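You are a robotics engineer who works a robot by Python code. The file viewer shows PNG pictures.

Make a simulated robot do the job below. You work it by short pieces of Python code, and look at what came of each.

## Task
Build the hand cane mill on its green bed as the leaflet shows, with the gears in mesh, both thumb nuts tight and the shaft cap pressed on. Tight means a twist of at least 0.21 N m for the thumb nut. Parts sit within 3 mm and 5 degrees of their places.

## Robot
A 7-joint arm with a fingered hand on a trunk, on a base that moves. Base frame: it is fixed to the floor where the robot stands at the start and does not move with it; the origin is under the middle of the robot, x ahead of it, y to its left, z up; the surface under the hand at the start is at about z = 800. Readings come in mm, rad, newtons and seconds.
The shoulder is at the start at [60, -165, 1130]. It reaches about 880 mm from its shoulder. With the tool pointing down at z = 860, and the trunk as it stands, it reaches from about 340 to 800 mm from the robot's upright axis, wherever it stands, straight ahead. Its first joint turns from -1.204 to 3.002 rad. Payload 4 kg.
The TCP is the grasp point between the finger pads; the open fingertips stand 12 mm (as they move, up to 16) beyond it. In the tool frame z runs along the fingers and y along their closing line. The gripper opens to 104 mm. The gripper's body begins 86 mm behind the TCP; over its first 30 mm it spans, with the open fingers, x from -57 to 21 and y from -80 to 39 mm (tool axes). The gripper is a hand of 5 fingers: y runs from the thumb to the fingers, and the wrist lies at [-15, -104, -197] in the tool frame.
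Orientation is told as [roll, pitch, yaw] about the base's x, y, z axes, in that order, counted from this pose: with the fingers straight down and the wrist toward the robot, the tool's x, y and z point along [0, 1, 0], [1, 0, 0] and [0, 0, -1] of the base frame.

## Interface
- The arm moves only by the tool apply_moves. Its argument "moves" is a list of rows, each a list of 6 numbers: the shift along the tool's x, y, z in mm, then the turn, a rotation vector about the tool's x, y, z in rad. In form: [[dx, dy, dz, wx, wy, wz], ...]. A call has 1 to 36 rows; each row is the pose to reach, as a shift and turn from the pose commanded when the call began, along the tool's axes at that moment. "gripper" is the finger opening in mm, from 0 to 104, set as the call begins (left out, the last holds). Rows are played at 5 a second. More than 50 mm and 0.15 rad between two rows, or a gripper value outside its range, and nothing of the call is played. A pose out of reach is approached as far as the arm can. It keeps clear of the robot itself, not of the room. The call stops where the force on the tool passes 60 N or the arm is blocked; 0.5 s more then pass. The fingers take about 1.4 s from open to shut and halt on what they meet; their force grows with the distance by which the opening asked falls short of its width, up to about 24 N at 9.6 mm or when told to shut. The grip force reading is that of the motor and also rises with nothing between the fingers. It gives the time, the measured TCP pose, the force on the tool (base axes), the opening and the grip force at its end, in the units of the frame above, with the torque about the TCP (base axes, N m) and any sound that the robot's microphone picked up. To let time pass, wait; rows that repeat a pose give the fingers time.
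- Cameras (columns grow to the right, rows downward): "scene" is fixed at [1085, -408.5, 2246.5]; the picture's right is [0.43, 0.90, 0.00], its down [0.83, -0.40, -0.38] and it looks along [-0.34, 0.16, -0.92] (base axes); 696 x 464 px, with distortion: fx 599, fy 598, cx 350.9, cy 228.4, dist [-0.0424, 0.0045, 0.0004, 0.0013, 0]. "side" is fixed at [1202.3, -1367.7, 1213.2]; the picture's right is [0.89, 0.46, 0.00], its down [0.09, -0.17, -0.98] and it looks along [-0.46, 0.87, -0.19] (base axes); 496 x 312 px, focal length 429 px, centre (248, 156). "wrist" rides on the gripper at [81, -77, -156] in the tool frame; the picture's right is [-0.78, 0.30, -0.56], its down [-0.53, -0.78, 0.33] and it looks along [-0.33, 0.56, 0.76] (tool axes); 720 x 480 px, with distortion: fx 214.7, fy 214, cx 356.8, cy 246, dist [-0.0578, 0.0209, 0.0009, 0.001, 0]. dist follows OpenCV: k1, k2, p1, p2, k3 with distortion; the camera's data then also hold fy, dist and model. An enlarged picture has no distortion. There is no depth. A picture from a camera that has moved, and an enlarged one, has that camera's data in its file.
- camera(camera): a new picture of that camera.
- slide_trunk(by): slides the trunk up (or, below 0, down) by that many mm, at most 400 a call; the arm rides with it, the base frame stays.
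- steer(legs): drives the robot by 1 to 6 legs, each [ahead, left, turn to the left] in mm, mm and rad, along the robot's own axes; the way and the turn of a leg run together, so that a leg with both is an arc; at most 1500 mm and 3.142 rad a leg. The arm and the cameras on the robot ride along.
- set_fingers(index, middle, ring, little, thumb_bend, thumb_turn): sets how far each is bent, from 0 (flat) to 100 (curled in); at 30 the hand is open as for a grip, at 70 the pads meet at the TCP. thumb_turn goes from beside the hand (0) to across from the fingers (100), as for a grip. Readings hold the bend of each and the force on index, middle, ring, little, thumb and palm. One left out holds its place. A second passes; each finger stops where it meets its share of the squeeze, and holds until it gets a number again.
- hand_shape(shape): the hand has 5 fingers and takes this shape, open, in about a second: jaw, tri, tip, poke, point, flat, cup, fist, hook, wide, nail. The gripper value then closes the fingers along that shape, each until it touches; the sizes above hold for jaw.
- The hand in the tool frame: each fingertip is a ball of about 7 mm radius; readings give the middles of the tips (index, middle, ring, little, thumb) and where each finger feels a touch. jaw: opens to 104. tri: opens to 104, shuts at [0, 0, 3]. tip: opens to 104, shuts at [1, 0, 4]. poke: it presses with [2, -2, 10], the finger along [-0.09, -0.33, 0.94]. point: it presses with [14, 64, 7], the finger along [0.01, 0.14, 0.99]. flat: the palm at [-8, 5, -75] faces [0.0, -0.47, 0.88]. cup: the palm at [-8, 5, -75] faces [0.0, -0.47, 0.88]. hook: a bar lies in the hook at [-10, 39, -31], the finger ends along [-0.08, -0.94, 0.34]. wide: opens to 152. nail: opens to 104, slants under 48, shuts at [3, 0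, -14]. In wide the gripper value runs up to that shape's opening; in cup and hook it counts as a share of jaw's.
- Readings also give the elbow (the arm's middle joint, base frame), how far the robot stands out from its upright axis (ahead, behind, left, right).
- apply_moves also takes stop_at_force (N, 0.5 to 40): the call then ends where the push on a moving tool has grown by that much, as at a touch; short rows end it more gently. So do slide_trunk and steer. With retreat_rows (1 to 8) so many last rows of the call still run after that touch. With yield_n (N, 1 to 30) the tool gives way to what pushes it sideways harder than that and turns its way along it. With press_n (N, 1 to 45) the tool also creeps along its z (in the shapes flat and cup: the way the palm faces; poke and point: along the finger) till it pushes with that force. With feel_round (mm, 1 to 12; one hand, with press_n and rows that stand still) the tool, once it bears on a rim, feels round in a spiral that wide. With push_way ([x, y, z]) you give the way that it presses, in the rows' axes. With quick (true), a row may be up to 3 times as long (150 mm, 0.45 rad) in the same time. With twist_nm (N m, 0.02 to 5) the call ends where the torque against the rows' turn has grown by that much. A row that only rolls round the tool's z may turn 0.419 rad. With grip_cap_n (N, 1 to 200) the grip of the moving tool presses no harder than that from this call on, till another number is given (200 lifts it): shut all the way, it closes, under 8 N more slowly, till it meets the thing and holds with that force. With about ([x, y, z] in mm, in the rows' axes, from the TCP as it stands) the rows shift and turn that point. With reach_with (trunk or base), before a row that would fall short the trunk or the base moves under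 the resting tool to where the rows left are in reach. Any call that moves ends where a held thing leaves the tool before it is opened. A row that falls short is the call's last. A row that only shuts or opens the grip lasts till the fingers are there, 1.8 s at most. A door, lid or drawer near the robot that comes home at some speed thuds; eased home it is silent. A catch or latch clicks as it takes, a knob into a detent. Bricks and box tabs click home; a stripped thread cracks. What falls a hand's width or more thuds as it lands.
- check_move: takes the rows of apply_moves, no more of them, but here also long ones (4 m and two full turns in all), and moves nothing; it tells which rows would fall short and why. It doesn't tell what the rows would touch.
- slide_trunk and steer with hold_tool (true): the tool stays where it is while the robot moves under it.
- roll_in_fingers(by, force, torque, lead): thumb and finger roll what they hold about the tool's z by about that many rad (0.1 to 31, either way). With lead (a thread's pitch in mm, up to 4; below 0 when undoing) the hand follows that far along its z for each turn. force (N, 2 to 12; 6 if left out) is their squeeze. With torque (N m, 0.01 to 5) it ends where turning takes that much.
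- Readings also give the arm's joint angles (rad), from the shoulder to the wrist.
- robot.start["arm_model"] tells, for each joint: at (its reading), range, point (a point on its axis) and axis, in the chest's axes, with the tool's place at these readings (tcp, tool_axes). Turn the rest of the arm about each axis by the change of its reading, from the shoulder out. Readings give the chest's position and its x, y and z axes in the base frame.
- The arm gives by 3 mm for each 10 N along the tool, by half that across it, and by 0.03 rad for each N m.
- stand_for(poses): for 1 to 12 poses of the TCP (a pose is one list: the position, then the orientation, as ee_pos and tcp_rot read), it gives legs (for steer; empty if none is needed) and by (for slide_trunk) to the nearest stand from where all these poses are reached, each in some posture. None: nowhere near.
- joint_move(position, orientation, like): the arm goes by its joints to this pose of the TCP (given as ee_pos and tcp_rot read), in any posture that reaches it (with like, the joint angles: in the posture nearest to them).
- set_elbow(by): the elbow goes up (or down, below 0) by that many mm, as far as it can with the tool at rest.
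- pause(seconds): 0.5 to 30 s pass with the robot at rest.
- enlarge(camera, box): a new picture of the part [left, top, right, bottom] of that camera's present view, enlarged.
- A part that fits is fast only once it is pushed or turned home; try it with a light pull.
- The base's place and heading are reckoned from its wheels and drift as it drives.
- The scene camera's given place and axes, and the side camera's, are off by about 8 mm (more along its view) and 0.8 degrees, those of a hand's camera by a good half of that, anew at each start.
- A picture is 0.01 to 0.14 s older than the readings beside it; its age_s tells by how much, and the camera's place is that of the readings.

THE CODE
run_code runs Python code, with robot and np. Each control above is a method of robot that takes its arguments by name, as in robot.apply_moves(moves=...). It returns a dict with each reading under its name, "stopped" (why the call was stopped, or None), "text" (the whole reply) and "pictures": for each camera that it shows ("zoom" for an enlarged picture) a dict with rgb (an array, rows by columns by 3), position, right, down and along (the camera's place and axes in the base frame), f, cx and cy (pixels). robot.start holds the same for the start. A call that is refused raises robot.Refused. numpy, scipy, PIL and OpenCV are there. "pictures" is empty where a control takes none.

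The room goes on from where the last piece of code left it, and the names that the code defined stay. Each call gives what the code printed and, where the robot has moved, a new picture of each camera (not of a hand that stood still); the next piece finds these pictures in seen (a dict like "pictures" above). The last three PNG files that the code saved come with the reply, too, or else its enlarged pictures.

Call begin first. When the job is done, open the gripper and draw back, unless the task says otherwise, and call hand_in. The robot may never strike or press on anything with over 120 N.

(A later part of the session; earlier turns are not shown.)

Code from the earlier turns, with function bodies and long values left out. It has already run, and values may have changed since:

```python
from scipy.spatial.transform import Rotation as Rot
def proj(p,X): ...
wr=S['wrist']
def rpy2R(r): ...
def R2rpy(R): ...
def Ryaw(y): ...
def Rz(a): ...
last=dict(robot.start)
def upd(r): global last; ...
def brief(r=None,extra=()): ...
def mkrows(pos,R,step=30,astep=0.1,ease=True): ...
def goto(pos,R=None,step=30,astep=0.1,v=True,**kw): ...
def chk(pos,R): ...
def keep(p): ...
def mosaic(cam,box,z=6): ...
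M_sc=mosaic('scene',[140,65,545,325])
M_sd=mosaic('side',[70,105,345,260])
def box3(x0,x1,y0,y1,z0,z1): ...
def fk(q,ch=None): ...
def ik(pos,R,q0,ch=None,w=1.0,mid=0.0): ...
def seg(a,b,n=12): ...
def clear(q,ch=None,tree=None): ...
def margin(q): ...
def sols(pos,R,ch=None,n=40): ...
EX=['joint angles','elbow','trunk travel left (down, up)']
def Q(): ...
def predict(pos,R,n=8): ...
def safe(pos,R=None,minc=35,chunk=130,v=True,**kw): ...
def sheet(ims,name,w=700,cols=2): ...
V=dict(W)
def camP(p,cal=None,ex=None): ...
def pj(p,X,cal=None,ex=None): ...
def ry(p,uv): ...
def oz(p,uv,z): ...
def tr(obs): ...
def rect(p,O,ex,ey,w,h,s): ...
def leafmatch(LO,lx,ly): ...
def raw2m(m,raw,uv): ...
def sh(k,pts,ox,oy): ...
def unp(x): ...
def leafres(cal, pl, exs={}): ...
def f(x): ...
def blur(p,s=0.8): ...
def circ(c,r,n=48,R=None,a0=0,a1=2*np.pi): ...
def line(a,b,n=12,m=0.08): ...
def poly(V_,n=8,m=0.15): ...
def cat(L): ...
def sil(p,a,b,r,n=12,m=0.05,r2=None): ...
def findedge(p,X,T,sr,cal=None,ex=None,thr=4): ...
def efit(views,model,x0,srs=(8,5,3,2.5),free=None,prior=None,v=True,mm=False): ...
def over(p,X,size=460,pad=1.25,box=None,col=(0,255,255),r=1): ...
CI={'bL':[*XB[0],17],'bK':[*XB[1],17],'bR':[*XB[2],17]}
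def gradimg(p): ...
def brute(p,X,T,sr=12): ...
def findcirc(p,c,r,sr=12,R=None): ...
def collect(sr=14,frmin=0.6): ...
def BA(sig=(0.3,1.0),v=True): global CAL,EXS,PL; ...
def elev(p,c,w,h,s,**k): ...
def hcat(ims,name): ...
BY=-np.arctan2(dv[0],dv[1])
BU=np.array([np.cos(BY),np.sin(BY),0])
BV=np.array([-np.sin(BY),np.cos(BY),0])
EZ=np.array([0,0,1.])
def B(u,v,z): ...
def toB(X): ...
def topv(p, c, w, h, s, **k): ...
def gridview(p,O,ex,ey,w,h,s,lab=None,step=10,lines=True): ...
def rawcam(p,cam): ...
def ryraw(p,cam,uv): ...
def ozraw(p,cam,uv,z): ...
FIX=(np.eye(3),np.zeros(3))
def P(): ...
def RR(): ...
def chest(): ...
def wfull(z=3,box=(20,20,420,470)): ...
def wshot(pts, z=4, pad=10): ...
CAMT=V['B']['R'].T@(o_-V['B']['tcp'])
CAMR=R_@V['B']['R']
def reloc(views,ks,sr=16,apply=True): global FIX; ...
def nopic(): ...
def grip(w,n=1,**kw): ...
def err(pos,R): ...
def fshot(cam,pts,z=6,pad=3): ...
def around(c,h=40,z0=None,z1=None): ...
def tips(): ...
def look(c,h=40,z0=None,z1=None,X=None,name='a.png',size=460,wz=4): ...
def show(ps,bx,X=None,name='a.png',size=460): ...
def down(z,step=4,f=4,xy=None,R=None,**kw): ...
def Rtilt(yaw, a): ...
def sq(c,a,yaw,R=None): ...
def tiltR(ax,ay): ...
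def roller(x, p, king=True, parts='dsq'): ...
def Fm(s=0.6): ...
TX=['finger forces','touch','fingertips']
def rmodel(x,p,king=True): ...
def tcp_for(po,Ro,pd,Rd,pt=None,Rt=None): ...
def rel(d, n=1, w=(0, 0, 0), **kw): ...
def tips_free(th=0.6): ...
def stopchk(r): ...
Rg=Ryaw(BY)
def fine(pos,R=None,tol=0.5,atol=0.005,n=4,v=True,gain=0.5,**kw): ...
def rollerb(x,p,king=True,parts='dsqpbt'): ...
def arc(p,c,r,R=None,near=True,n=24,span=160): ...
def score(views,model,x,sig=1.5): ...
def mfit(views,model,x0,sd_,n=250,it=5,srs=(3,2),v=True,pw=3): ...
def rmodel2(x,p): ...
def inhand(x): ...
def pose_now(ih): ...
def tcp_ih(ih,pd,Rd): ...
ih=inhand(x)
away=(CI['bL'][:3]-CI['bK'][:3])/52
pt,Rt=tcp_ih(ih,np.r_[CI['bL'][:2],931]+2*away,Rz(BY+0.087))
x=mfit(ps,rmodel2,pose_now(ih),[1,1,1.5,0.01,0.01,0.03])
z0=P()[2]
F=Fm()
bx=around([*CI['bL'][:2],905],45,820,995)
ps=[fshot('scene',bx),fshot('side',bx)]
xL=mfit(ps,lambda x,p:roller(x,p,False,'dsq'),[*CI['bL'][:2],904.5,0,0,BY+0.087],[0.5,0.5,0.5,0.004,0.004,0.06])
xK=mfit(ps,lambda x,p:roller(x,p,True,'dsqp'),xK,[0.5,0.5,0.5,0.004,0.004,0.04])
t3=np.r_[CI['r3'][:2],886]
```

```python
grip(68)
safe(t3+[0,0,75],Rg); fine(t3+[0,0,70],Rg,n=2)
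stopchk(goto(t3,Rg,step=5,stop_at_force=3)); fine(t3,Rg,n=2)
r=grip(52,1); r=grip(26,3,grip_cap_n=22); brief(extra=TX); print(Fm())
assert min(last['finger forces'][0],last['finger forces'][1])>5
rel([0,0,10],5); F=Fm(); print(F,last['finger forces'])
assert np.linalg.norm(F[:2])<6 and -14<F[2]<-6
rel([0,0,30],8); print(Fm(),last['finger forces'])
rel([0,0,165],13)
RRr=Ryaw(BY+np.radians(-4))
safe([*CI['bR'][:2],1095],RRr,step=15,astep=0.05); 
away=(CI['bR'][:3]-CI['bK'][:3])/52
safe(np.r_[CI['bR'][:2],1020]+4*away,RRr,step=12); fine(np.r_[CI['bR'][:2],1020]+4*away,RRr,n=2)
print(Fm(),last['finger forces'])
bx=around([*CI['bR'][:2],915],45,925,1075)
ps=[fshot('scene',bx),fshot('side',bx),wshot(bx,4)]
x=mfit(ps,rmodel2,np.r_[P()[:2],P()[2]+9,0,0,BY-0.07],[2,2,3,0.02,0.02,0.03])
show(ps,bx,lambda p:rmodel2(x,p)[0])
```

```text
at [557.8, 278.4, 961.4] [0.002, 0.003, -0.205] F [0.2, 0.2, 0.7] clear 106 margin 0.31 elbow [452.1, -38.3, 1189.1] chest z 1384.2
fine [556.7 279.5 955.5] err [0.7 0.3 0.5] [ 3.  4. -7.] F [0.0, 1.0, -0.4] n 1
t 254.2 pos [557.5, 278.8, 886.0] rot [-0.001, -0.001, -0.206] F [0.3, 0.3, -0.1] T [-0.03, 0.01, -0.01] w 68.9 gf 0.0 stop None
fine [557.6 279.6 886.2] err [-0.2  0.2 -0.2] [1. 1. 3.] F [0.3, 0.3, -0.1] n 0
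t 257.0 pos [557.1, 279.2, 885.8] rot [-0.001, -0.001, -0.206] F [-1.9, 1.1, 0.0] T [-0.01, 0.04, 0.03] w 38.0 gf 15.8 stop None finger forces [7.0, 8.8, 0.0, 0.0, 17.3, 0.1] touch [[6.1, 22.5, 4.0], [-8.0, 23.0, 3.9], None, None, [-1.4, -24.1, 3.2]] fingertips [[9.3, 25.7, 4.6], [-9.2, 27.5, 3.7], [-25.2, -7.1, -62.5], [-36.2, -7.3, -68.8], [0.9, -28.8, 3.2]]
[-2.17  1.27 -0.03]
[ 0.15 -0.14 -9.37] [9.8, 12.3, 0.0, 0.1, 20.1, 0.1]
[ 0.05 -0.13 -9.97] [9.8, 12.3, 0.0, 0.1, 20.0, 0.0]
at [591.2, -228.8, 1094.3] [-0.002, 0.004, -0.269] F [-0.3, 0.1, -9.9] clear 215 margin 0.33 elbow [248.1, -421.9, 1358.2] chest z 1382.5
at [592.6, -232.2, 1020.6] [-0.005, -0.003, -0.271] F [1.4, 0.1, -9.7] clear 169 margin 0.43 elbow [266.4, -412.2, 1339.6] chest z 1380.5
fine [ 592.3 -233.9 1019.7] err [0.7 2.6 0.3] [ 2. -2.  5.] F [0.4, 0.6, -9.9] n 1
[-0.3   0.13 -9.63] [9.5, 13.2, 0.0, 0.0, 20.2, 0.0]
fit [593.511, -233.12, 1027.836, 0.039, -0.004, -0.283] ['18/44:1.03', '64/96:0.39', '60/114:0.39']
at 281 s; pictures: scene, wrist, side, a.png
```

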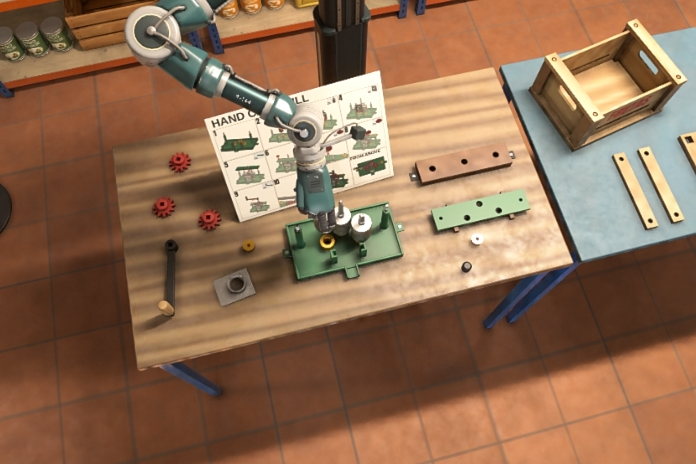

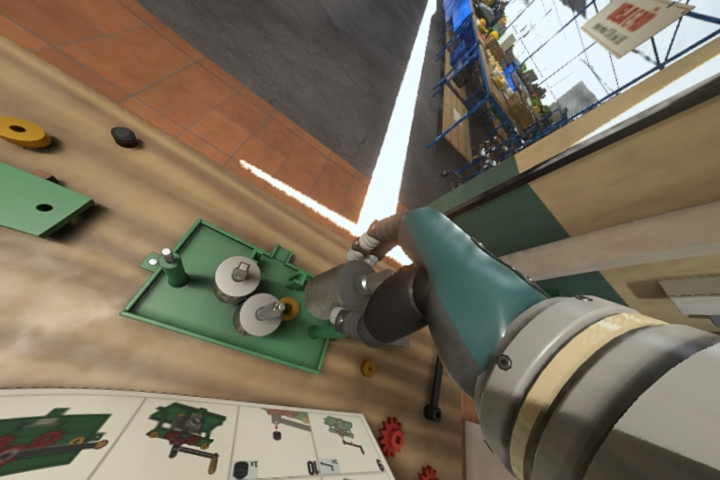

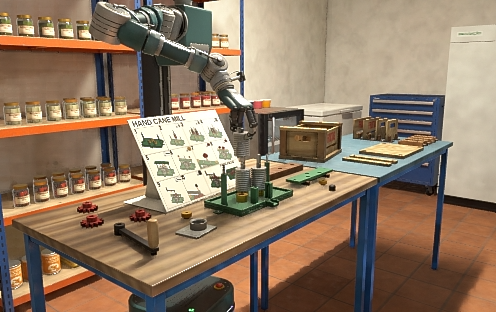

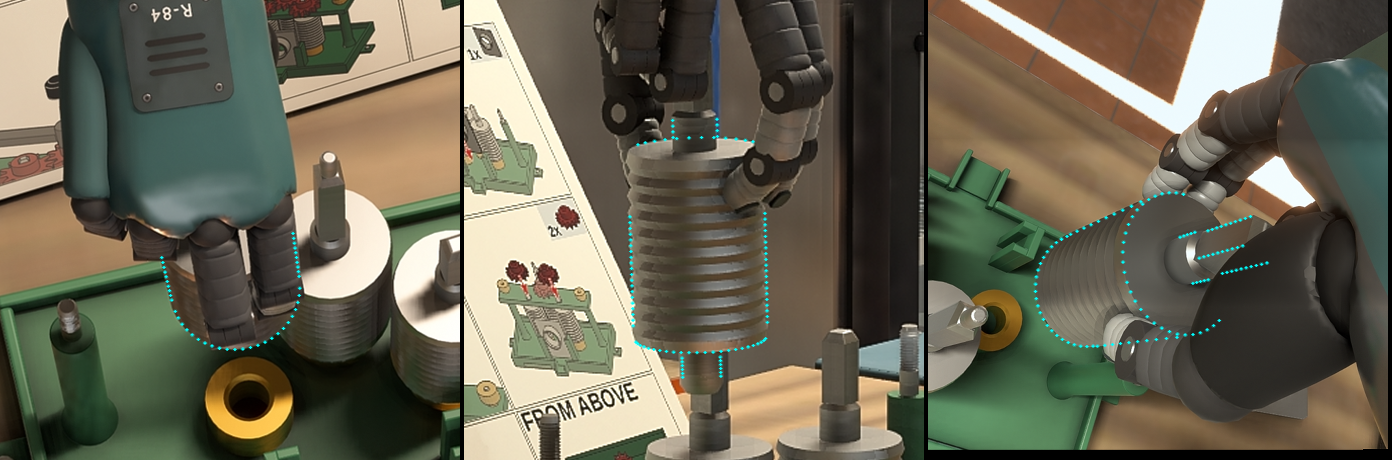

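```python
x[5]=BY-0.07; ih=inhand(x)
pt,Rt=tcp_ih(ih,np.r_[CI['bR'][:2],1000]+4*away,Rz(BY-0.068)); goto(pt,Rt,step=8)
pt,Rt=tcp_ih(ih,np.r_[CI['bR'][:2],931]+2*away,Rz(BY-0.068)); stopchk(goto(pt,Rt,step=5,stop_at_force=4)); fine(pt,Rt,n=2)
bx=around([*CI['bR'][:2],915],45,820,975)
ps=[fshot('scene',bx),fshot('side',bx),wshot(bx,4)]
x=mfit(ps,rmodel2,pose_now(ih),[1,1,1.5,0.015,0.01,0.03]); print(pose_now(ih),clear(Q()))
show(ps,bx,lambda p:rmodel2(x,p)[0])
st=x[:3]-tiltR(x[3],x[4])[:,2]*90; print('stub tip',st,CI['bR'])
```

```text
t 283.0 pos [592.7, -230.3, 992.2] rot [-0.035, -0.005, -0.272] F [-0.2, 0.6, -9.9] T [0.05, 0.02, -0.02] w 37.1 gf 21.7 stop None
t 286.8 pos [588.9, -232.9, 923.3] rot [-0.041, -0.01, -0.271] F [0.6, 0.6, -9.8] T [0.02, -0.03, 0.01] w 37.2 gf 21.9 stop None
fine [ 592.1 -231.6  924.9] err [-1.1  1.1 -1.9] [-0. -1.  1.] F [0.0, -0.5, -9.3] n 1
fit [591.484, -234.215, 932.256, 0.021, -0.014, -0.181] ['20/44:0.76', '63/96:0.61', '25/114:0.69']
[ 593.25 -230.61  932.9     0.      0.     -0.27] 112.68165108683618
stub tip [ 592.77 -232.36  842.28] [ 591.39 -227.64  834.39   18.18]
at 288 s; pictures: scene, wrist, side, a.png
```

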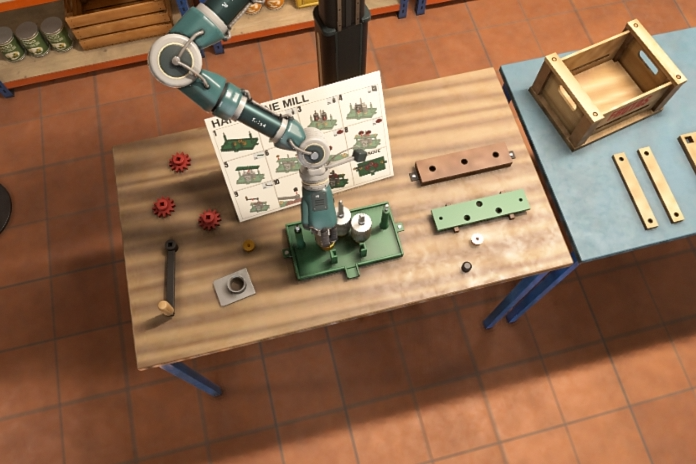

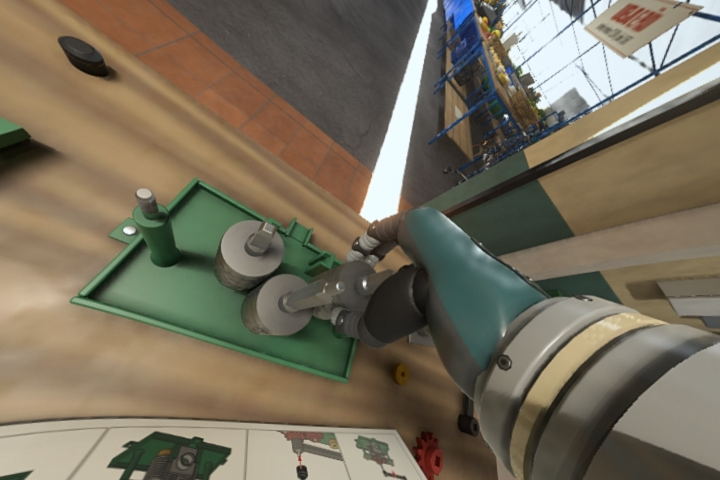

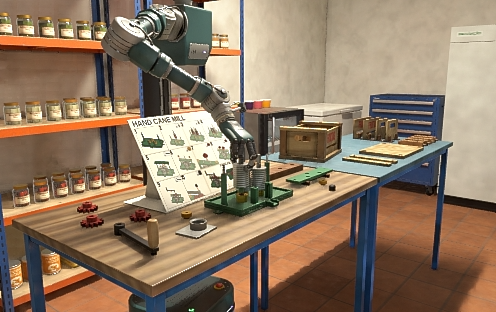

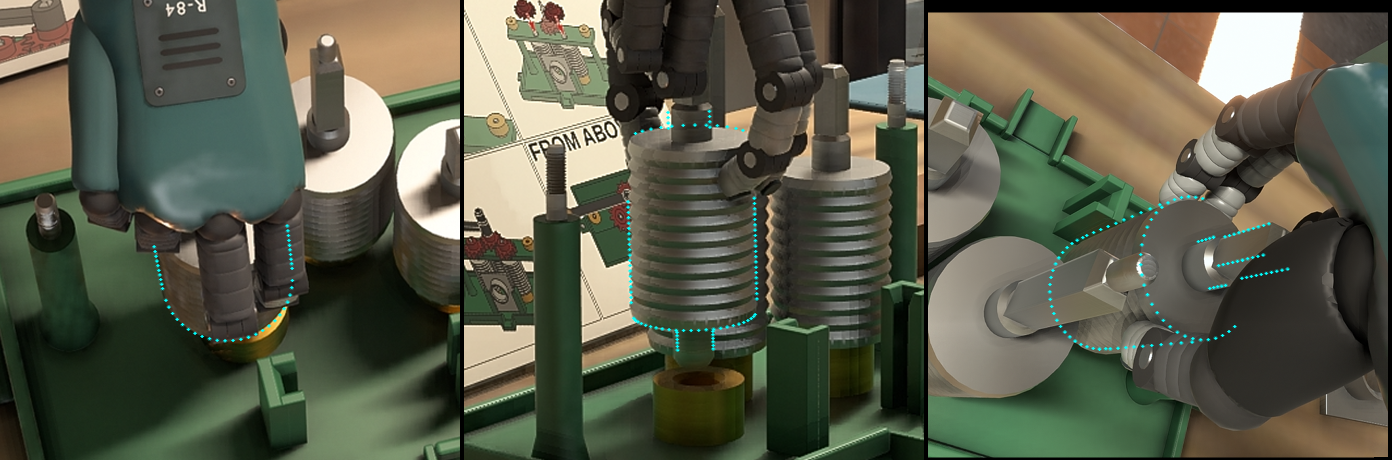

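```python
def wfix(p,model,sd_=(2,2,1.5),apply=True):
    # shift of the wrist camera (= error of the hand's reading) from things that stand still
    def m(x,q):
        X,T=model(q); return X-x,T
    d=mfit([p],m,[0,0,0],sd_,n=150,it=4)
    if apply: p['fix']=(p['fix'][0],p['fix'][1]+d)
    return d
pw_=wshot(box3(520,640,-260,-60,830,990),4)
d=wfix(pw_,lambda q:cat([circ(xK[:3],24.2),circ(xL[:3],24.2),circ(CI['sL'][:3],3.3,16),circ(CI['sL'][:3]-[0,0,28.4],9,24)]))
ps[2]=pw_
x=mfit(ps,rmodel2,pose_now(ih)+np.r_[d,0,0,0],[1,1,1.5,0.015,0.01,0.02]); print(pose_now(ih))
show(ps,bx,lambda p:np.vstack([rmodel2(x,p)[0],circ(xK[:3],24.2)[0],circ(CI['bR'][:3],18.1)[0]]))
st=x[:3]-tiltR(x[3],x[4])[:,2]*90; print('stub tip',st,CI['bR'])
```

```text
fit [0.687, 1.513, 0.523] ['69/136:0.78']
fit [593.876, -226.897, 930.672, -0.018, -0.002, -0.249] ['12/44:1.08', '40/96:0.68', '18/114:0.79']
[ 593.25 -230.61  932.9     0.      0.     -0.27]
stub tip [ 594.06 -228.52  840.69] [ 591.39 -227.64  834.39   18.18]
at 288 s; pictures: a.png
```

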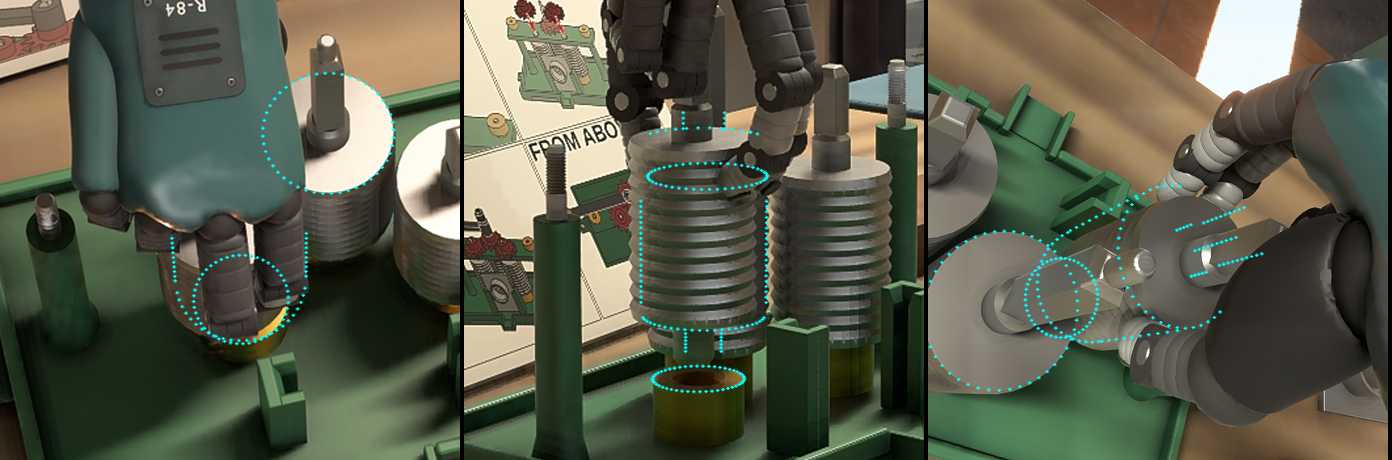

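```python
def wone(pts,pad=6):
    o=P()+RR()@CAMT; Rc=CAMR@RR().T
    q={'position':o,'right':Rc[0],'down':Rc[1],'along':Rc[2],'f':wr['f'],'fy':wr['fy'],'cx':wr['cx'],'cy':wr['cy'],'dist':wr['dist']}
    uv=proj(q,pts); lo=np.maximum(uv.min(0)-pad,0); hi=np.minimum(uv.max(0)+pad,[720,480])
    m=keep(robot.enlarge(camera='wrist',box=[int(lo[0]),int(lo[1]),int(hi[0]),int(hi[1])])['pictures']['zoom'])
    m.update(cam='wrist',fix=FIX,tcp=P(),R=RR()); return m
print(P()); print(Fm(1.5),P(),R2rpy(RR())*1000)
for i in range(3):
    m=wone(box3(560,620,-260,-160,860,960)); print(m['position'],m['along']*1000,m['f'],m['age_s'])
ps=[fshot('scene',bx),fshot('side',bx),m]
d=wfix(m,lambda q:cat([circ(xK[:3],24.2),circ(xL[:3],24.2)]))
x=mfit(ps[:2],rmodel2,[591.5,-234,932.3,0.02,-0.01,BY-0.07],[1.5,1.5,1,0.01,0.01,0]); print(pose_now(ih))
show(ps,bx,lambda p:np.vstack([rmodel2(x,p)[0],circ(xK[:3],24.2)[0],circ(CI['bR'][:3],18.1)[0]]))
st=x[:3]-tiltR(x[3],x[4])[:,2]*90; print('stub tip',st,CI['bR'])
```

```text
[ 592.08 -231.57  924.88]
[ 0.   -0.13 -9.65] [ 592.08 -231.37  924.78] [ -38.     -5.   -276.51]
[ 539.5 -125.9 1076. ] [ 440.7 -502.7 -743.7] 794.6 0.024
[ 539.5 -125.9 1076. ] [ 440.7 -502.7 -743.7] 794.6 0.024
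[ 539.5 -125.9 1076. ] [ 440.7 -502.7 -743.7] 794.6 0.024
fit [0.585, 1.576, 0.902] ['45/96:0.77']
fit [592.056, -232.985, 931.922, -0.009, 0.001, -0.273] ['23/44:0.68', '69/96:0.46']
[ 593.25 -230.41  932.8     0.      0.     -0.27]
stub tip [ 591.92 -233.79  841.93] [ 591.39 -227.64  834.39   18.18]
at 290 s; pictures: scene, wrist, side, a.png
```

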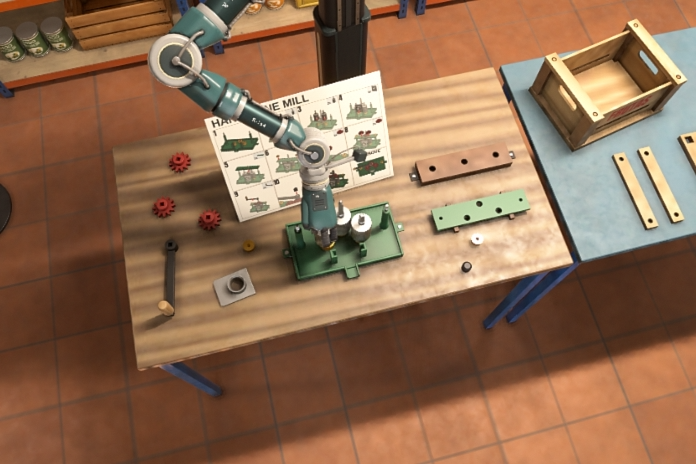

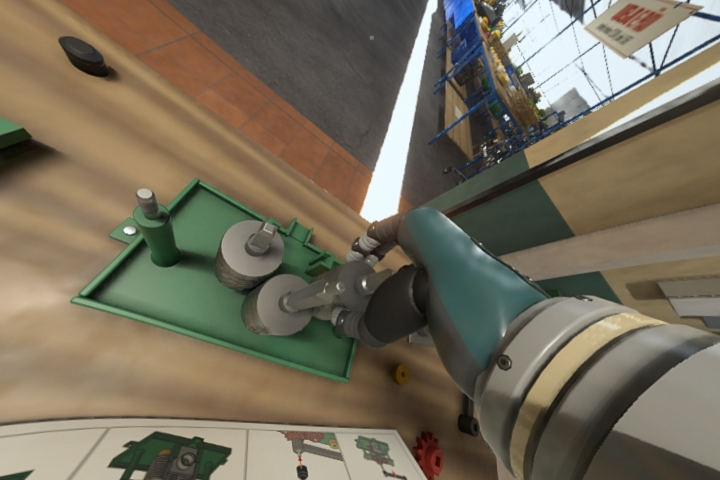

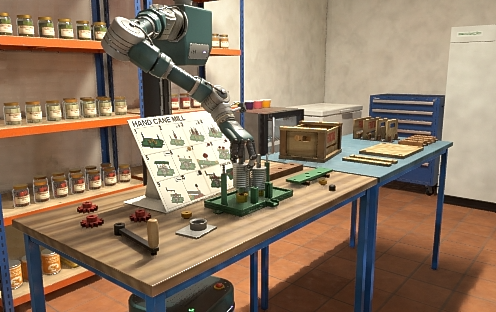

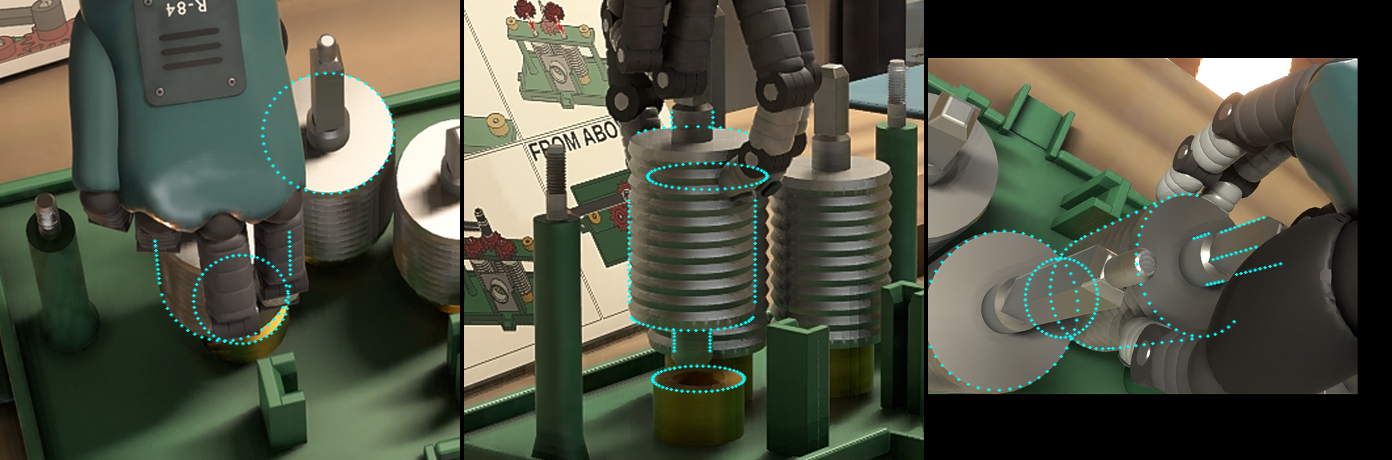

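```python
p0=P(); rel([-0.5,4.5,0],3); print(Fm(1),P()-p0)
ps=[fshot('scene',bx),fshot('side',bx),wone(box3(560,620,-260,-160,860,960))]
x=mfit(ps[:2],rmodel2,x+np.r_[P()-p0,0,0,0],[1.5,1.5,1,0.01,0.01,0])
show(ps,bx,lambda p:np.vstack([rmodel2(x,p)[0],circ(CI['bR'][:3],18.1)[0]]))
st=x[:3]-tiltR(x[3],x[4])[:,2]*90; print('stub tip',st,CI['bR'])
```

```text
[ 0.35  0.05 -9.73] [-1.3  6.  -2.3]
fit [591.123, -228.144, 931.207, -0.011, 0.002, -0.273] ['24/44:0.51', '71/96:0.34']
stub tip [ 590.97 -229.16  841.21] [ 591.39 -227.64  834.39   18.18]
at 292 s; pictures: scene, wrist, side, a.png
```

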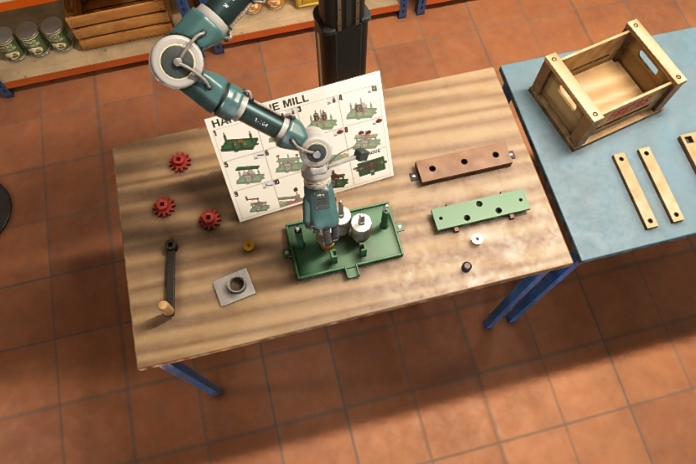

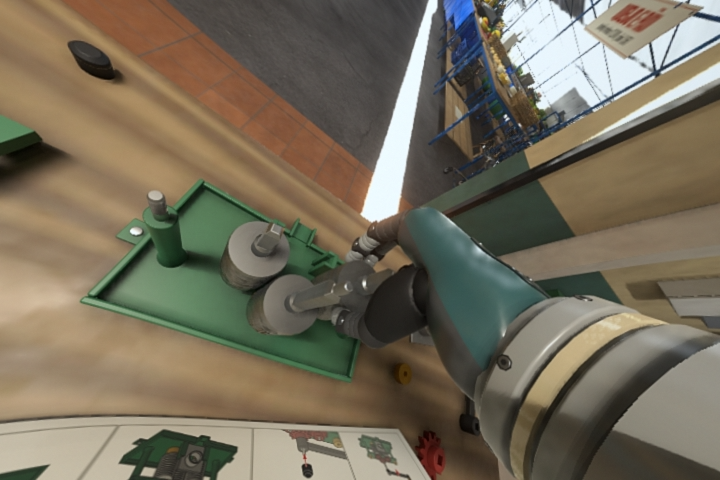

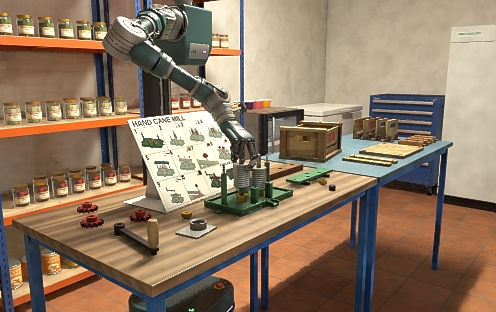

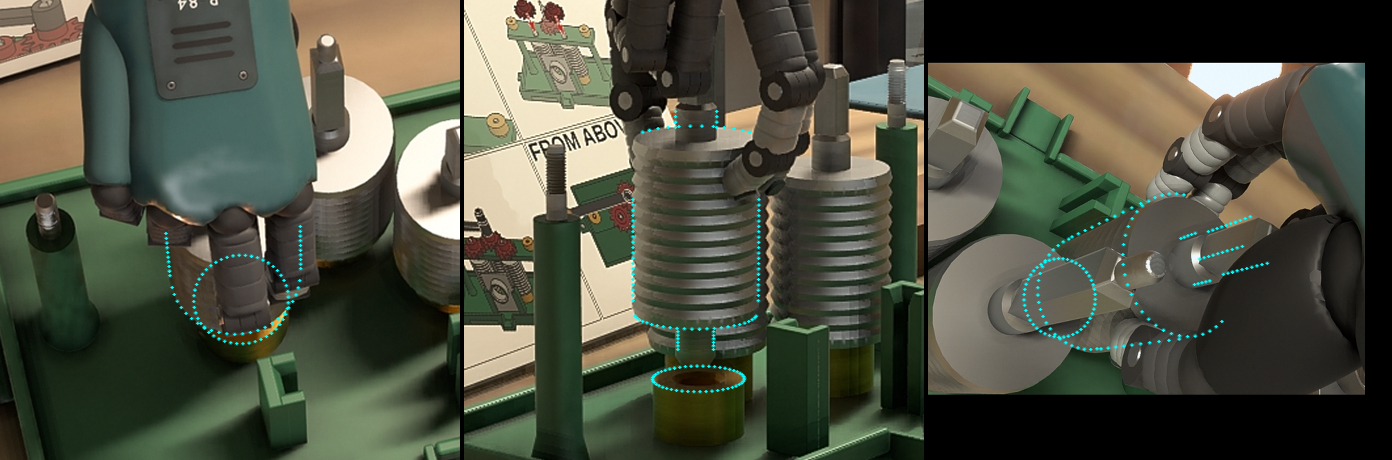

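```python
rel([0.4,0.6,0],2); z0=P()[2]
r=rel([0,0,-32],16,stop_at_force=6); brief(extra=['finger forces']); print(Fm(),P()[2]-z0)
assert P()[2]-z0<-23
grip(44,2); grip(62,2); F=Fm(); brief(extra=['finger forces'])
assert tips_free() and np.linalg.norm(F)<2
stopchk(rel([0,0,130],26,stop_at_force=3))
safe(B(40,-330,1050),Ryaw(0.3))
bx=around(B(0,0,905),60,820,995)
ps=[fshot('scene',bx),fshot('side',bx)]
xR=mfit(ps,lambda x,p:roller(x,p,False,'dsq'),[*CI['bR'][:2],904.5,0,0,BY-0.07],[0.5,0.5,0.5,0.004,0.004,0.06])
xL=mfit(ps,lambda x,p:roller(x,p,False,'dsq'),xL,[0.5,0.5,0.5,0.004,0.004,0.04])
xK=mfit(ps,lambda x,p:roller(x,p,True,'dsqp'),xK,[0.5,0.5,0.5,0.004,0.004,0.04])
print(np.degrees([xL[5]-BY,xK[5]-BY,xR[5]-BY]))
show(ps,bx,lambda p:np.vstack([roller(xL,p,False,'dsq')[0],roller(xR,p,False,'dsq')[0],roller(xK,p,True,'dsqp')[0]]),size=650)
```

```text
t 296.3 pos [592.3, -227.9, 896.1] rot [-0.038, -0.005, -0.277] F [-0.1, -0.1, -5.5] T [0.06, 0.01, -0.03] w 36.1 gf 21.9 stop stopped in row 16: the force on the tool changed by as much as was asked; the commanded pose now lies on the row's line, as far along as the tool got finger forces [9.1, 13.6, 0.0, 0.0, 21.1, 0.0]
[-0.41 -0.68 -6.15] -27.5
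t 299.9 pos [591.1, -225.9, 895.0] rot [-0.039, -0.005, -0.277] F [0.2, 0.7, 0.4] T [0.02, 0.01, 0.03] w 62.1 gf 0.1 stop None finger forces [0.0, 0.0, 0.0, 0.0, 0.1, 0.1]
at [558.7, -515.5, 1048.9] [0.004, -0.003, 0.304] F [-0.3, -0.1, 0.1] clear 200 margin 0.53 elbow [194.5, -426.6, 1372.7] chest z 1381.9
fit [591.721, -228.054, 904.421, 0.0, -0.004, -0.268] ['77/88:0.45', '80/88:0.15']
fit [608.418, -143.952, 904.482, -0.0, -0.003, -0.105] ['85/88:0.39', '80/88:0.12']
fit [570.536, -180.357, 904.43, -0.001, -0.001, -0.229] ['95/108:0.51', '84/108:0.19']
[ 5.59 -1.54 -3.76]
at 311 s; pictures: scene, wrist, side, a.png
```

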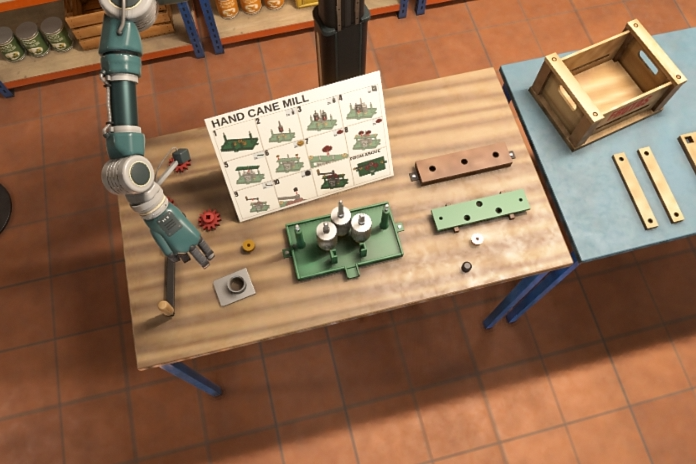

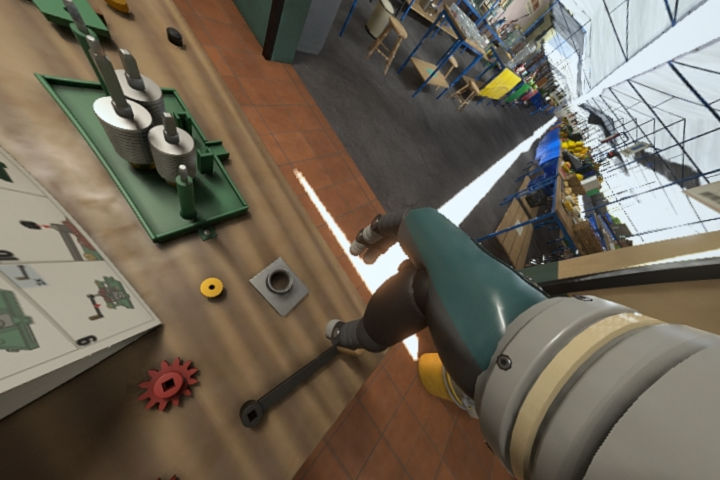

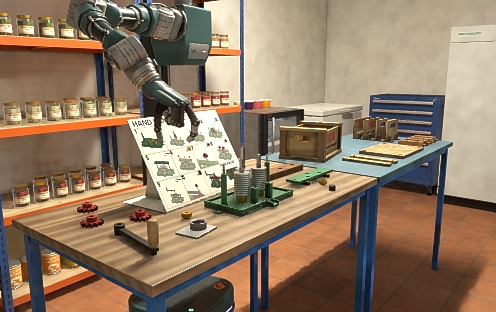

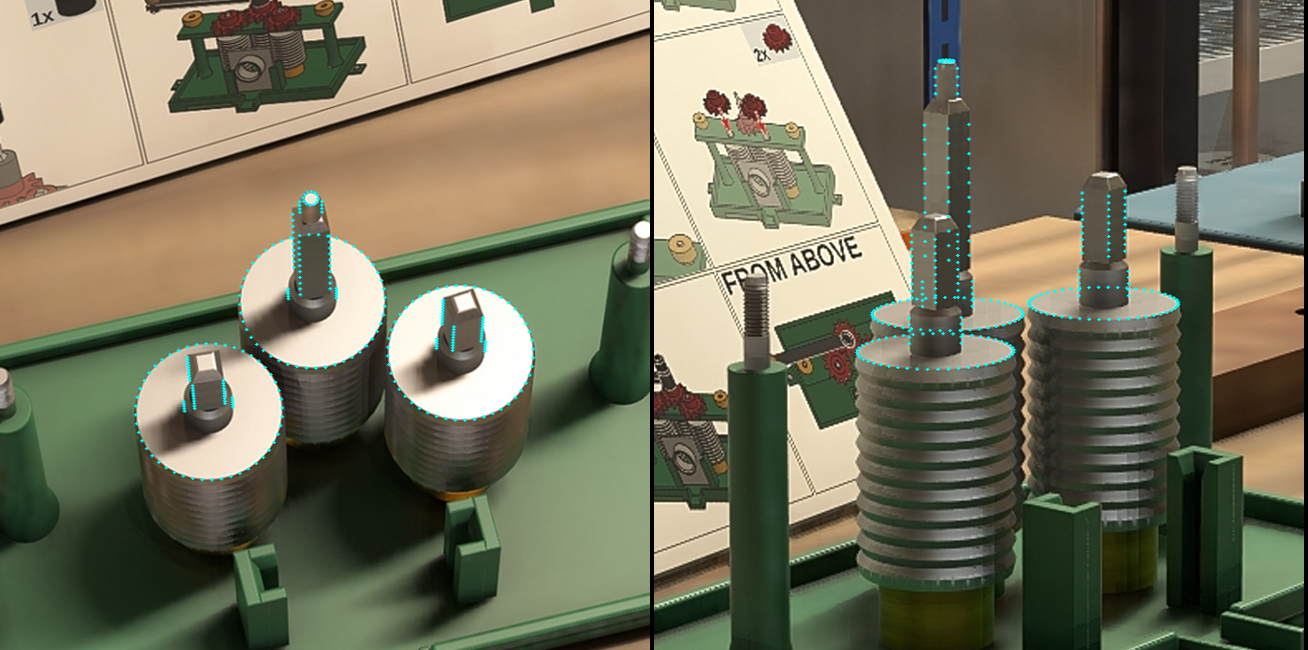

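```python
CI['rK']=np.r_[xK[:3],24.2]; CI['rL']=np.r_[xL[:3],24.2]; CI['rR']=np.r_[xR[:3],24.2]
# feed plate frame: origin tube axis on the front face; axes h (up), w, n
def feedm(c,R,p,dims=(36,52,72,19,22),parts='ot'):
    top,bot,wd,tl,rt=dims; f=lambda h,w,n=0:np.array(c)+R@np.array([h,w,n]); L=[]
    if 'o' in parts: L+=[line(f(top,-wd/2),f(top,wd/2),12),line(f(top,wd/2),f(-bot+6,wd/2),12),line(f(top,-wd/2),f(-bot+6,-wd/2),12),line(f(-bot,-wd/2+3),f(-bot,wd/2-3),12)]
    if 't' in parts: L+=[circ(f(0,0,tl),rt,36,R),circ(f(0,0,tl),rt-2,24,R)]
    return cat(L)
xf=efit([M_sc,M_sd,V['J'],V['I']],lambda x,p:feedm(x[:3],Rz(x[3]),p,x[4:]),[*CI['feed'][:2],806,BY+np.radians(99),36,52,72,19,22],srs=(4,3,2))
print(toB(xf[:3]),np.degrees(xf[3]-BY))
def slotm(x,p):
    u,v,z,hu,vo,vi=x; L=[]
    for s in (1,-1):
        c=[B(u-hu,v+s*vi,z),B(u-hu,v+s*vo,z),B(u+hu,v+s*vo,z),B(u+hu,v+s*vi,z)]
        L+=[line(c[0],c[1],6),line(c[1],c[2],8),line(c[2],c[3],6)]
    return cat(L)
xs=mfit([M_sc,M_sd,V['D'],V['B'],V['C']],slotm,[59.5,0,861,9.8,44,30],[1,0.5,1,0.3,0.3,0.3],n=120,it=4)
hcat([over(M_sc,feedm(xf[:3],Rz(xf[3]),None,xf[4:])[0]),over(M_sd,slotm(xs,None)[0]),over(V['D'],slotm(xs,None)[0])],'a.png')
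def Rfeed(Rp,al):   # tool axes for plate axes Rp=(h,w,n)
    h,w,n=Rp.T; z=-h*np.cos(al)-n*np.sin(al); x=-n*np.cos(al)+h*np.sin(al); return np.c_[x,np.cross(z,x),z]
Rp_pick=Rz(BY+np.pi); Rp_fin=np.c_[EZ,-BV,BU]; al=np.radians(45)
def chest_at(u,v,hd,z): return B(u,v,z),Rz(hd)
def best(pos,R,ch,q0=None):
    out=[]
    for q0_ in ([q0] if q0 is not None else [np.array([1.2,0.8,-1.6,1.5,1.5,-1.0,0.0]),np.array([1.2,0.8,-1.6,1.5,0.5,-1.0,1.2])]):
        q,e=ik(np.array(pos),R,q0_,ch,w=0.5,mid=0.6); out.append((e>1,-margin(q),q,e))
    out.sort(key=lambda a:a[:2]); q,e=out[0][2:]; return q,e
print('now',toB(chest()[0]))
for (u,v,hd,z) in [(-505,165,0,1300),(-450,100,0.3,1330),(-450,60,0.5,1330),(-450,0,0.6,1330),(-440,60,0.6,1350)]:
    ch=chest_at(u,v,hd,z); print((u,v,hd,z),'shoulder',toB(fk(Q(),ch)[2][1]).round())
    for nm,pos,R in [('pick',B(100,-290,817),Rfeed(Rp_pick,al)),('over',B(72,0,940),Rfeed(Rp_fin,al)),('in',B(72,0,880),Rfeed(Rp_fin,al))]:
        q,e=best(pos,R,ch); print('   ',nm,q,round(e,1),'m %.2f cl %.0f'%(margin(q),clear(q,ch)))
```

```text
fit [593.511, -471.791, 806.208, 1.532, 33.991, 53.914, 70.588, 19.114, 21.905] ['101/108:0.19', '98/108:0.19', '100/108:0.53', '53/108:0.79']
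[  66.19 -281.51  806.21] 99.3989750137734
fit [59.848, -0.43, 862.302, 9.928, 43.522, 30.02] ['32/40:0.17', '39/40:0.14', '33/40:0.23', '14/40:1.09', '21/40:0.92']
now [-505.9   156.43 1382.08]
(-505, 165, 0, 1300) shoulder [-415.   19. 1301.]
    pick [ 0.66  0.99 -1.34  0.35 -0.05  1.15  0.07] 0.0 m 0.32 cl 16
    over [ 1.22  0.43 -1.67  0.12  2.39 -1.92 -1.42] 20.1 m 0.08 cl 109
    in [ 1.14  0.42 -1.67  0.12  2.39 -1.8  -1.47] 35.2 m 0.09 cl 92
(-450, 100, 0.3, 1330) shoulder [-321.  -13. 1331.]
    pick [ 0.06  1.37 -1.38  0.97  0.85  0.97 -0.46] 0.0 m 0.94 cl 99
    over [ 1.09  1.03 -1.7   0.92 -0.55  1.53  1.91] 0.0 m 0.48 cl 171
    in [ 0.97  0.88 -1.69  0.65 -0.53  1.57  1.78] 0.0 m 0.44 cl 153
(-450, 60, 0.5, 1330) shoulder [-301.  -25. 1331.]
    pick [-0.03  1.42 -1.64  1.09  1.3   1.13 -0.67] 0.0 m 0.88 cl 99
    over [ 0.49  1.2  -0.89  1.06  2.36 -1.53 -1.09] 0.0 m 0.48 cl 161
    in [ 0.52  1.06 -0.95  0.84  2.32 -1.54 -1.21] 0.0 m 0.46 cl 145
(-450, 0, 0.6, 1330) shoulder [-294.  -70. 1331.]
    pick [-0.13  1.46 -1.58  1.27  1.46  1.12 -0.82] 0.0 m 0.89 cl 99
    over [ 0.42  1.24 -0.86  1.13  2.43 -1.42 -1.04] 0.0 m 0.43 cl 169
    in [ 0.41  1.08 -0.84  0.92  2.34 -1.45 -1.13] 0.0 m 0.52 cl 149
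(-440, 60, 0.6, 1350) shoulder [-284.  -10. 1351.]
    pick [-0.29  1.32 -1.51  0.99  1.42  1.24 -0.67] 0.0 m 0.77 cl 99
    over [ 0.24  1.28 -0.79  1.08  2.48 -1.45 -1.19] 0.0 m 0.38 cl 193
    in [ 0.36  1.14 -0.95  0.85  2.47 -1.47 -1.3 ] 0.0 m 0.39 cl 176
at 311 s; pictures: a.png
```

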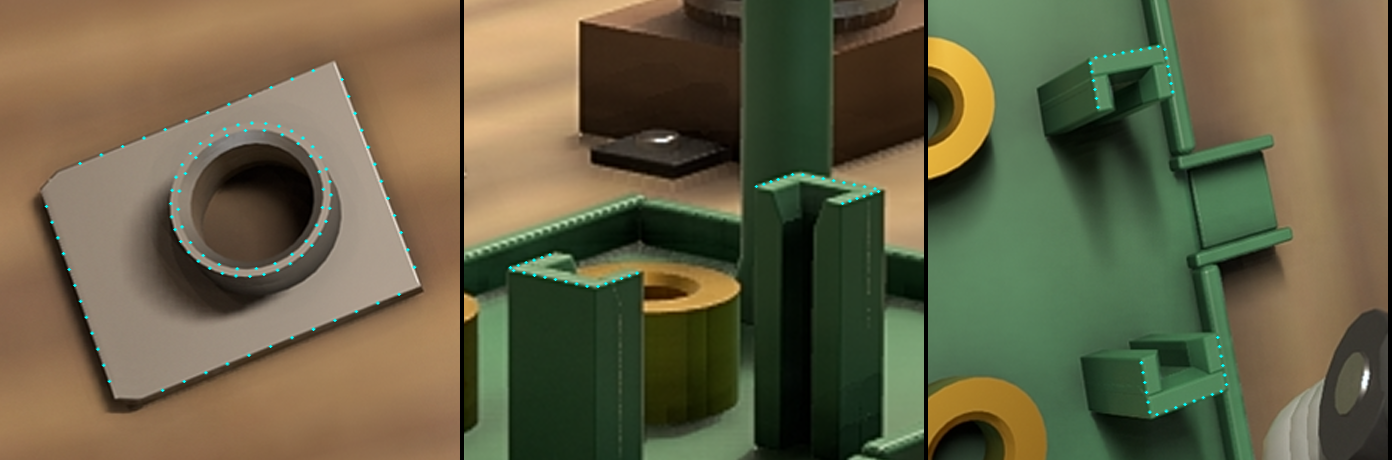

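```python
def simpath(q,wps,ch,n=10):
    out=[]
    for pos,R in wps:
        p0,Rc,_=fk(q,ch); w=Rot.from_matrix(Rc.T@R).as_rotvec(); mg=[];cl=[];er=[];q6=[];dq=[]
        for s in np.linspace(0,1,n+1)[1:]:
            q2,e=ik(p0+(np.array(pos)-p0)*s,Rc@Rot.from_rotvec(w*s).as_matrix(),q,ch,mid=0.2); dq.append(abs(q2-q).max()); q=q2
            mg.append(margin(q));cl.append(clear(q,ch));er.append(e);q6.append(abs(q[5]))
        out.append((round(min(mg),2),round(min(cl)),round(max(er),1),round(min(q6),2),round(max(dq),2)))
    return q,out
for (u,v,hd,z) in [(-450,60,0.5,1340),(-440,60,0.2,1340)]:
    ch=chest_at(u,v,hd,z)
    q0,e=ik(B(60,-280,1000),Ryaw(0.3),np.array([1.2,1.0,-1.5,1.5,1.4,-0.9,0.3]),ch); print((u,v,hd,z),q0,e)
    for ld in (100,130,160,180,210,240):
        Rp=Rz(BY+np.radians(ld)); Rt=Rfeed(Rp,al)
        q,o=simpath(q0,[(B(110,-310,920),Rt),(B(110,-310,817),Rt),(B(110,-310,960),Rt),(B(100,-150,1000),Rfeed(Rp_fin,al)),(B(72,0,960),Rfeed(Rp_fin,al)),(B(72,0,880),Rfeed(Rp_fin,al))],ch,6)
        print('  ',ld,[tuple(float(a) for a in b) for b in o],q)
```

```text
(-450, 60, 0.5, 1340) [ 1.54  2.35 -2.01  1.78  1.91 -0.54 -0.66] 0.038851574913889804
   100 [(0.0, 44.0, 0.0, 0.34, 0.56), (0.0, -24.0, 34.9, 0.73, 0.12), (0.0, -6.0, 0.0, 0.78, 0.11), (0.05, 158.0, 0.0, 0.72, 0.68), (0.12, 190.0, 0.0, 1.45, 0.15), (0.3, 156.0, 0.0, 1.46, 0.06)] [ 0.57  1.04 -1.07  0.79  2.39 -1.53 -1.26]
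   130 [(0.04, 43.0, 0.0, 0.26, 0.39), (0.0, -5.0, 12.8, 0.18, 0.29), (0.0, 3.0, 0.0, 0.23, 0.09), (0.12, 143.0, 0.0, 0.19, 0.96), (0.2, 177.0, 0.0, 1.51, 0.1), (0.49, 158.0, 0.0, 1.51, 0.06)] [ 0.6   1.05 -1.13  0.79 -0.72  1.52  1.87]
   160 [(0.01, 58.0, 0.0, 0.4, 0.32), (0.0, 5.0, 0.0, 0.54, 0.07), (0.01, 17.0, 0.0, 0.48, 0.09), (0.08, 143.0, 0.0, 0.57, 0.31), (0.14, 190.0, 0.0, 1.45, 0.13), (0.31, 155.0, 0.0, 1.46, 0.06)] [ 0.56  1.04 -1.05  0.79  2.38 -1.53 -1.25]
   180 [(0.07, 62.0, 0.0, 0.55, 0.34), (0.05, -13.0, 0.0, 1.01, 0.08), (0.04, 3.0, 0.0, 1.02, 0.1), (0.03, 123.0, 0.0, 1.03, 0.33), (0.1, 191.0, 0.0, 1.45, 0.16), (0.29, 156.0, 0.0, 1.45, 0.07)] [ 0.57  1.04 -1.08  0.79  2.39 -1.53 -1.26]
   210 [(0.01, 57.0, 0.0, 0.66, 0.48), (0.0, 5.0, 32.3, 1.58, 0.36), (0.04, 7.0, 0.0, 1.59, 0.09), (0.0, 82.0, 0.0, 1.49, 0.47), (0.08, 191.0, 0.0, 1.44, 0.18), (0.29, 157.0, 0.0, 1.45, 0.07)] [ 0.58  1.05 -1.09  0.79  2.4  -1.53 -1.26]
   240 [(0.0, 55.0, 57.8, 0.78, 0.61), (0.0, 36.0, 91.1, 1.67, 0.05), (0.0, 40.0, 45.2, 1.73, 0.06), (0.0, 89.0, 43.6, 1.83, 0.36), (0.0, 12.0, 69.8, 1.84, 0.08), (0.0, -17.0, 83.6, 1.77, 0.03)] [ 2.97  2.57 -2.57  1.39  1.45 -1.77 -0.95]
(-440, 60, 0.2, 1340) [ 1.38  1.95 -1.91  1.84  1.8  -0.44 -0.44] 0.002077345490022729
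   100 [(0.39, 146.0, 0.0, 0.41, 0.52), (0.57, 95.0, 0.0, 1.05, 0.1), (0.58, 107.0, 0.0, 1.07, 0.08), (0.09, 166.0, 0.0, 0.63, 0.69), (0.15, 148.0, 0.0, 1.61, 0.1), (0.37, 128.0, 0.0, 1.61, 0.08)] [ 0.82  0.68 -1.09  0.64  2.09 -1.64 -1.18]
   130 [(0.0, 88.0, 0.0, 0.31, 0.49), (0.14, 36.0, 0.0, 0.67, 0.24), (0.6, 48.0, 0.0, 0.62, 0.08), (0.0, 143.0, 52.6, 0.12, 0.66), (0.0, 216.0, 65.8, 1.02, 0.06), (0.0, 216.0, 117.0, 0.76, 0.05)] [-1.15  2.48 -0.    1.6   0.42  0.76  1.35]
   160 [(0.0, 66.0, 0.0, 0.18, 0.32), (0.0, -5.0, 9.7, 0.59, 0.09), (0.0, 4.0, 0.0, 0.51, 0.09), (0.12, 143.0, 0.0, 0.61, 0.35), (0.25, 163.0, 0.0, 1.54, 0.11), (0.39, 133.0, 0.0, 1.55, 0.08)] [ 0.85  0.69 -1.19  0.64  2.17 -1.62 -1.2 ]
   180 [(0.0, 81.0, 0.0, 0.38, 0.4), (0.0, -15.0, 0.0, 0.97, 0.09), (0.01, 3.0, 0.0, 0.99, 0.1), (0.0, 122.0, 0.0, 0.94, 0.35), (0.25, 163.0, 0.0, 1.54, 0.12), (0.39, 133.0, 0.0, 1.55, 0.08)] [ 0.85  0.69 -1.2   0.64  2.18 -1.62 -1.2 ]
   210 [(0.0, 27.0, 4.5, 0.49, 0.59), (0.0, -19.0, 36.7, 1.47, 0.03), (0.0, -8.0, 0.0, 1.49, 0.05), (0.0, 8.0, 133.6, 1.69, 0.38), (0.0, -49.0, 171.4, 1.77, 0.07), (0.0, -50.0, 197.8, 1.77, 0.03)] [ 2.97  2.57 -2.57  1.6   1.56 -1.77 -0.91]
   240 [(0.0, 34.0, 60.0, 0.61, 0.76), (0.0, -14.0, 95.2, 1.67, 0.03), (0.0, -3.0, 49.1, 1.72, 0.04), (0.0, 8.0, 133.6, 1.84, 0.42), (0.0, -49.0, 171.4, 1.77, 0.07), (0.0, -50.0, 197.8, 1.77, 0.03)] [ 2.97  2.57 -2.57  1.6   1.56 -1.77 -0.91]
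at 311 s; pictures: none, as the robot has not moved
```

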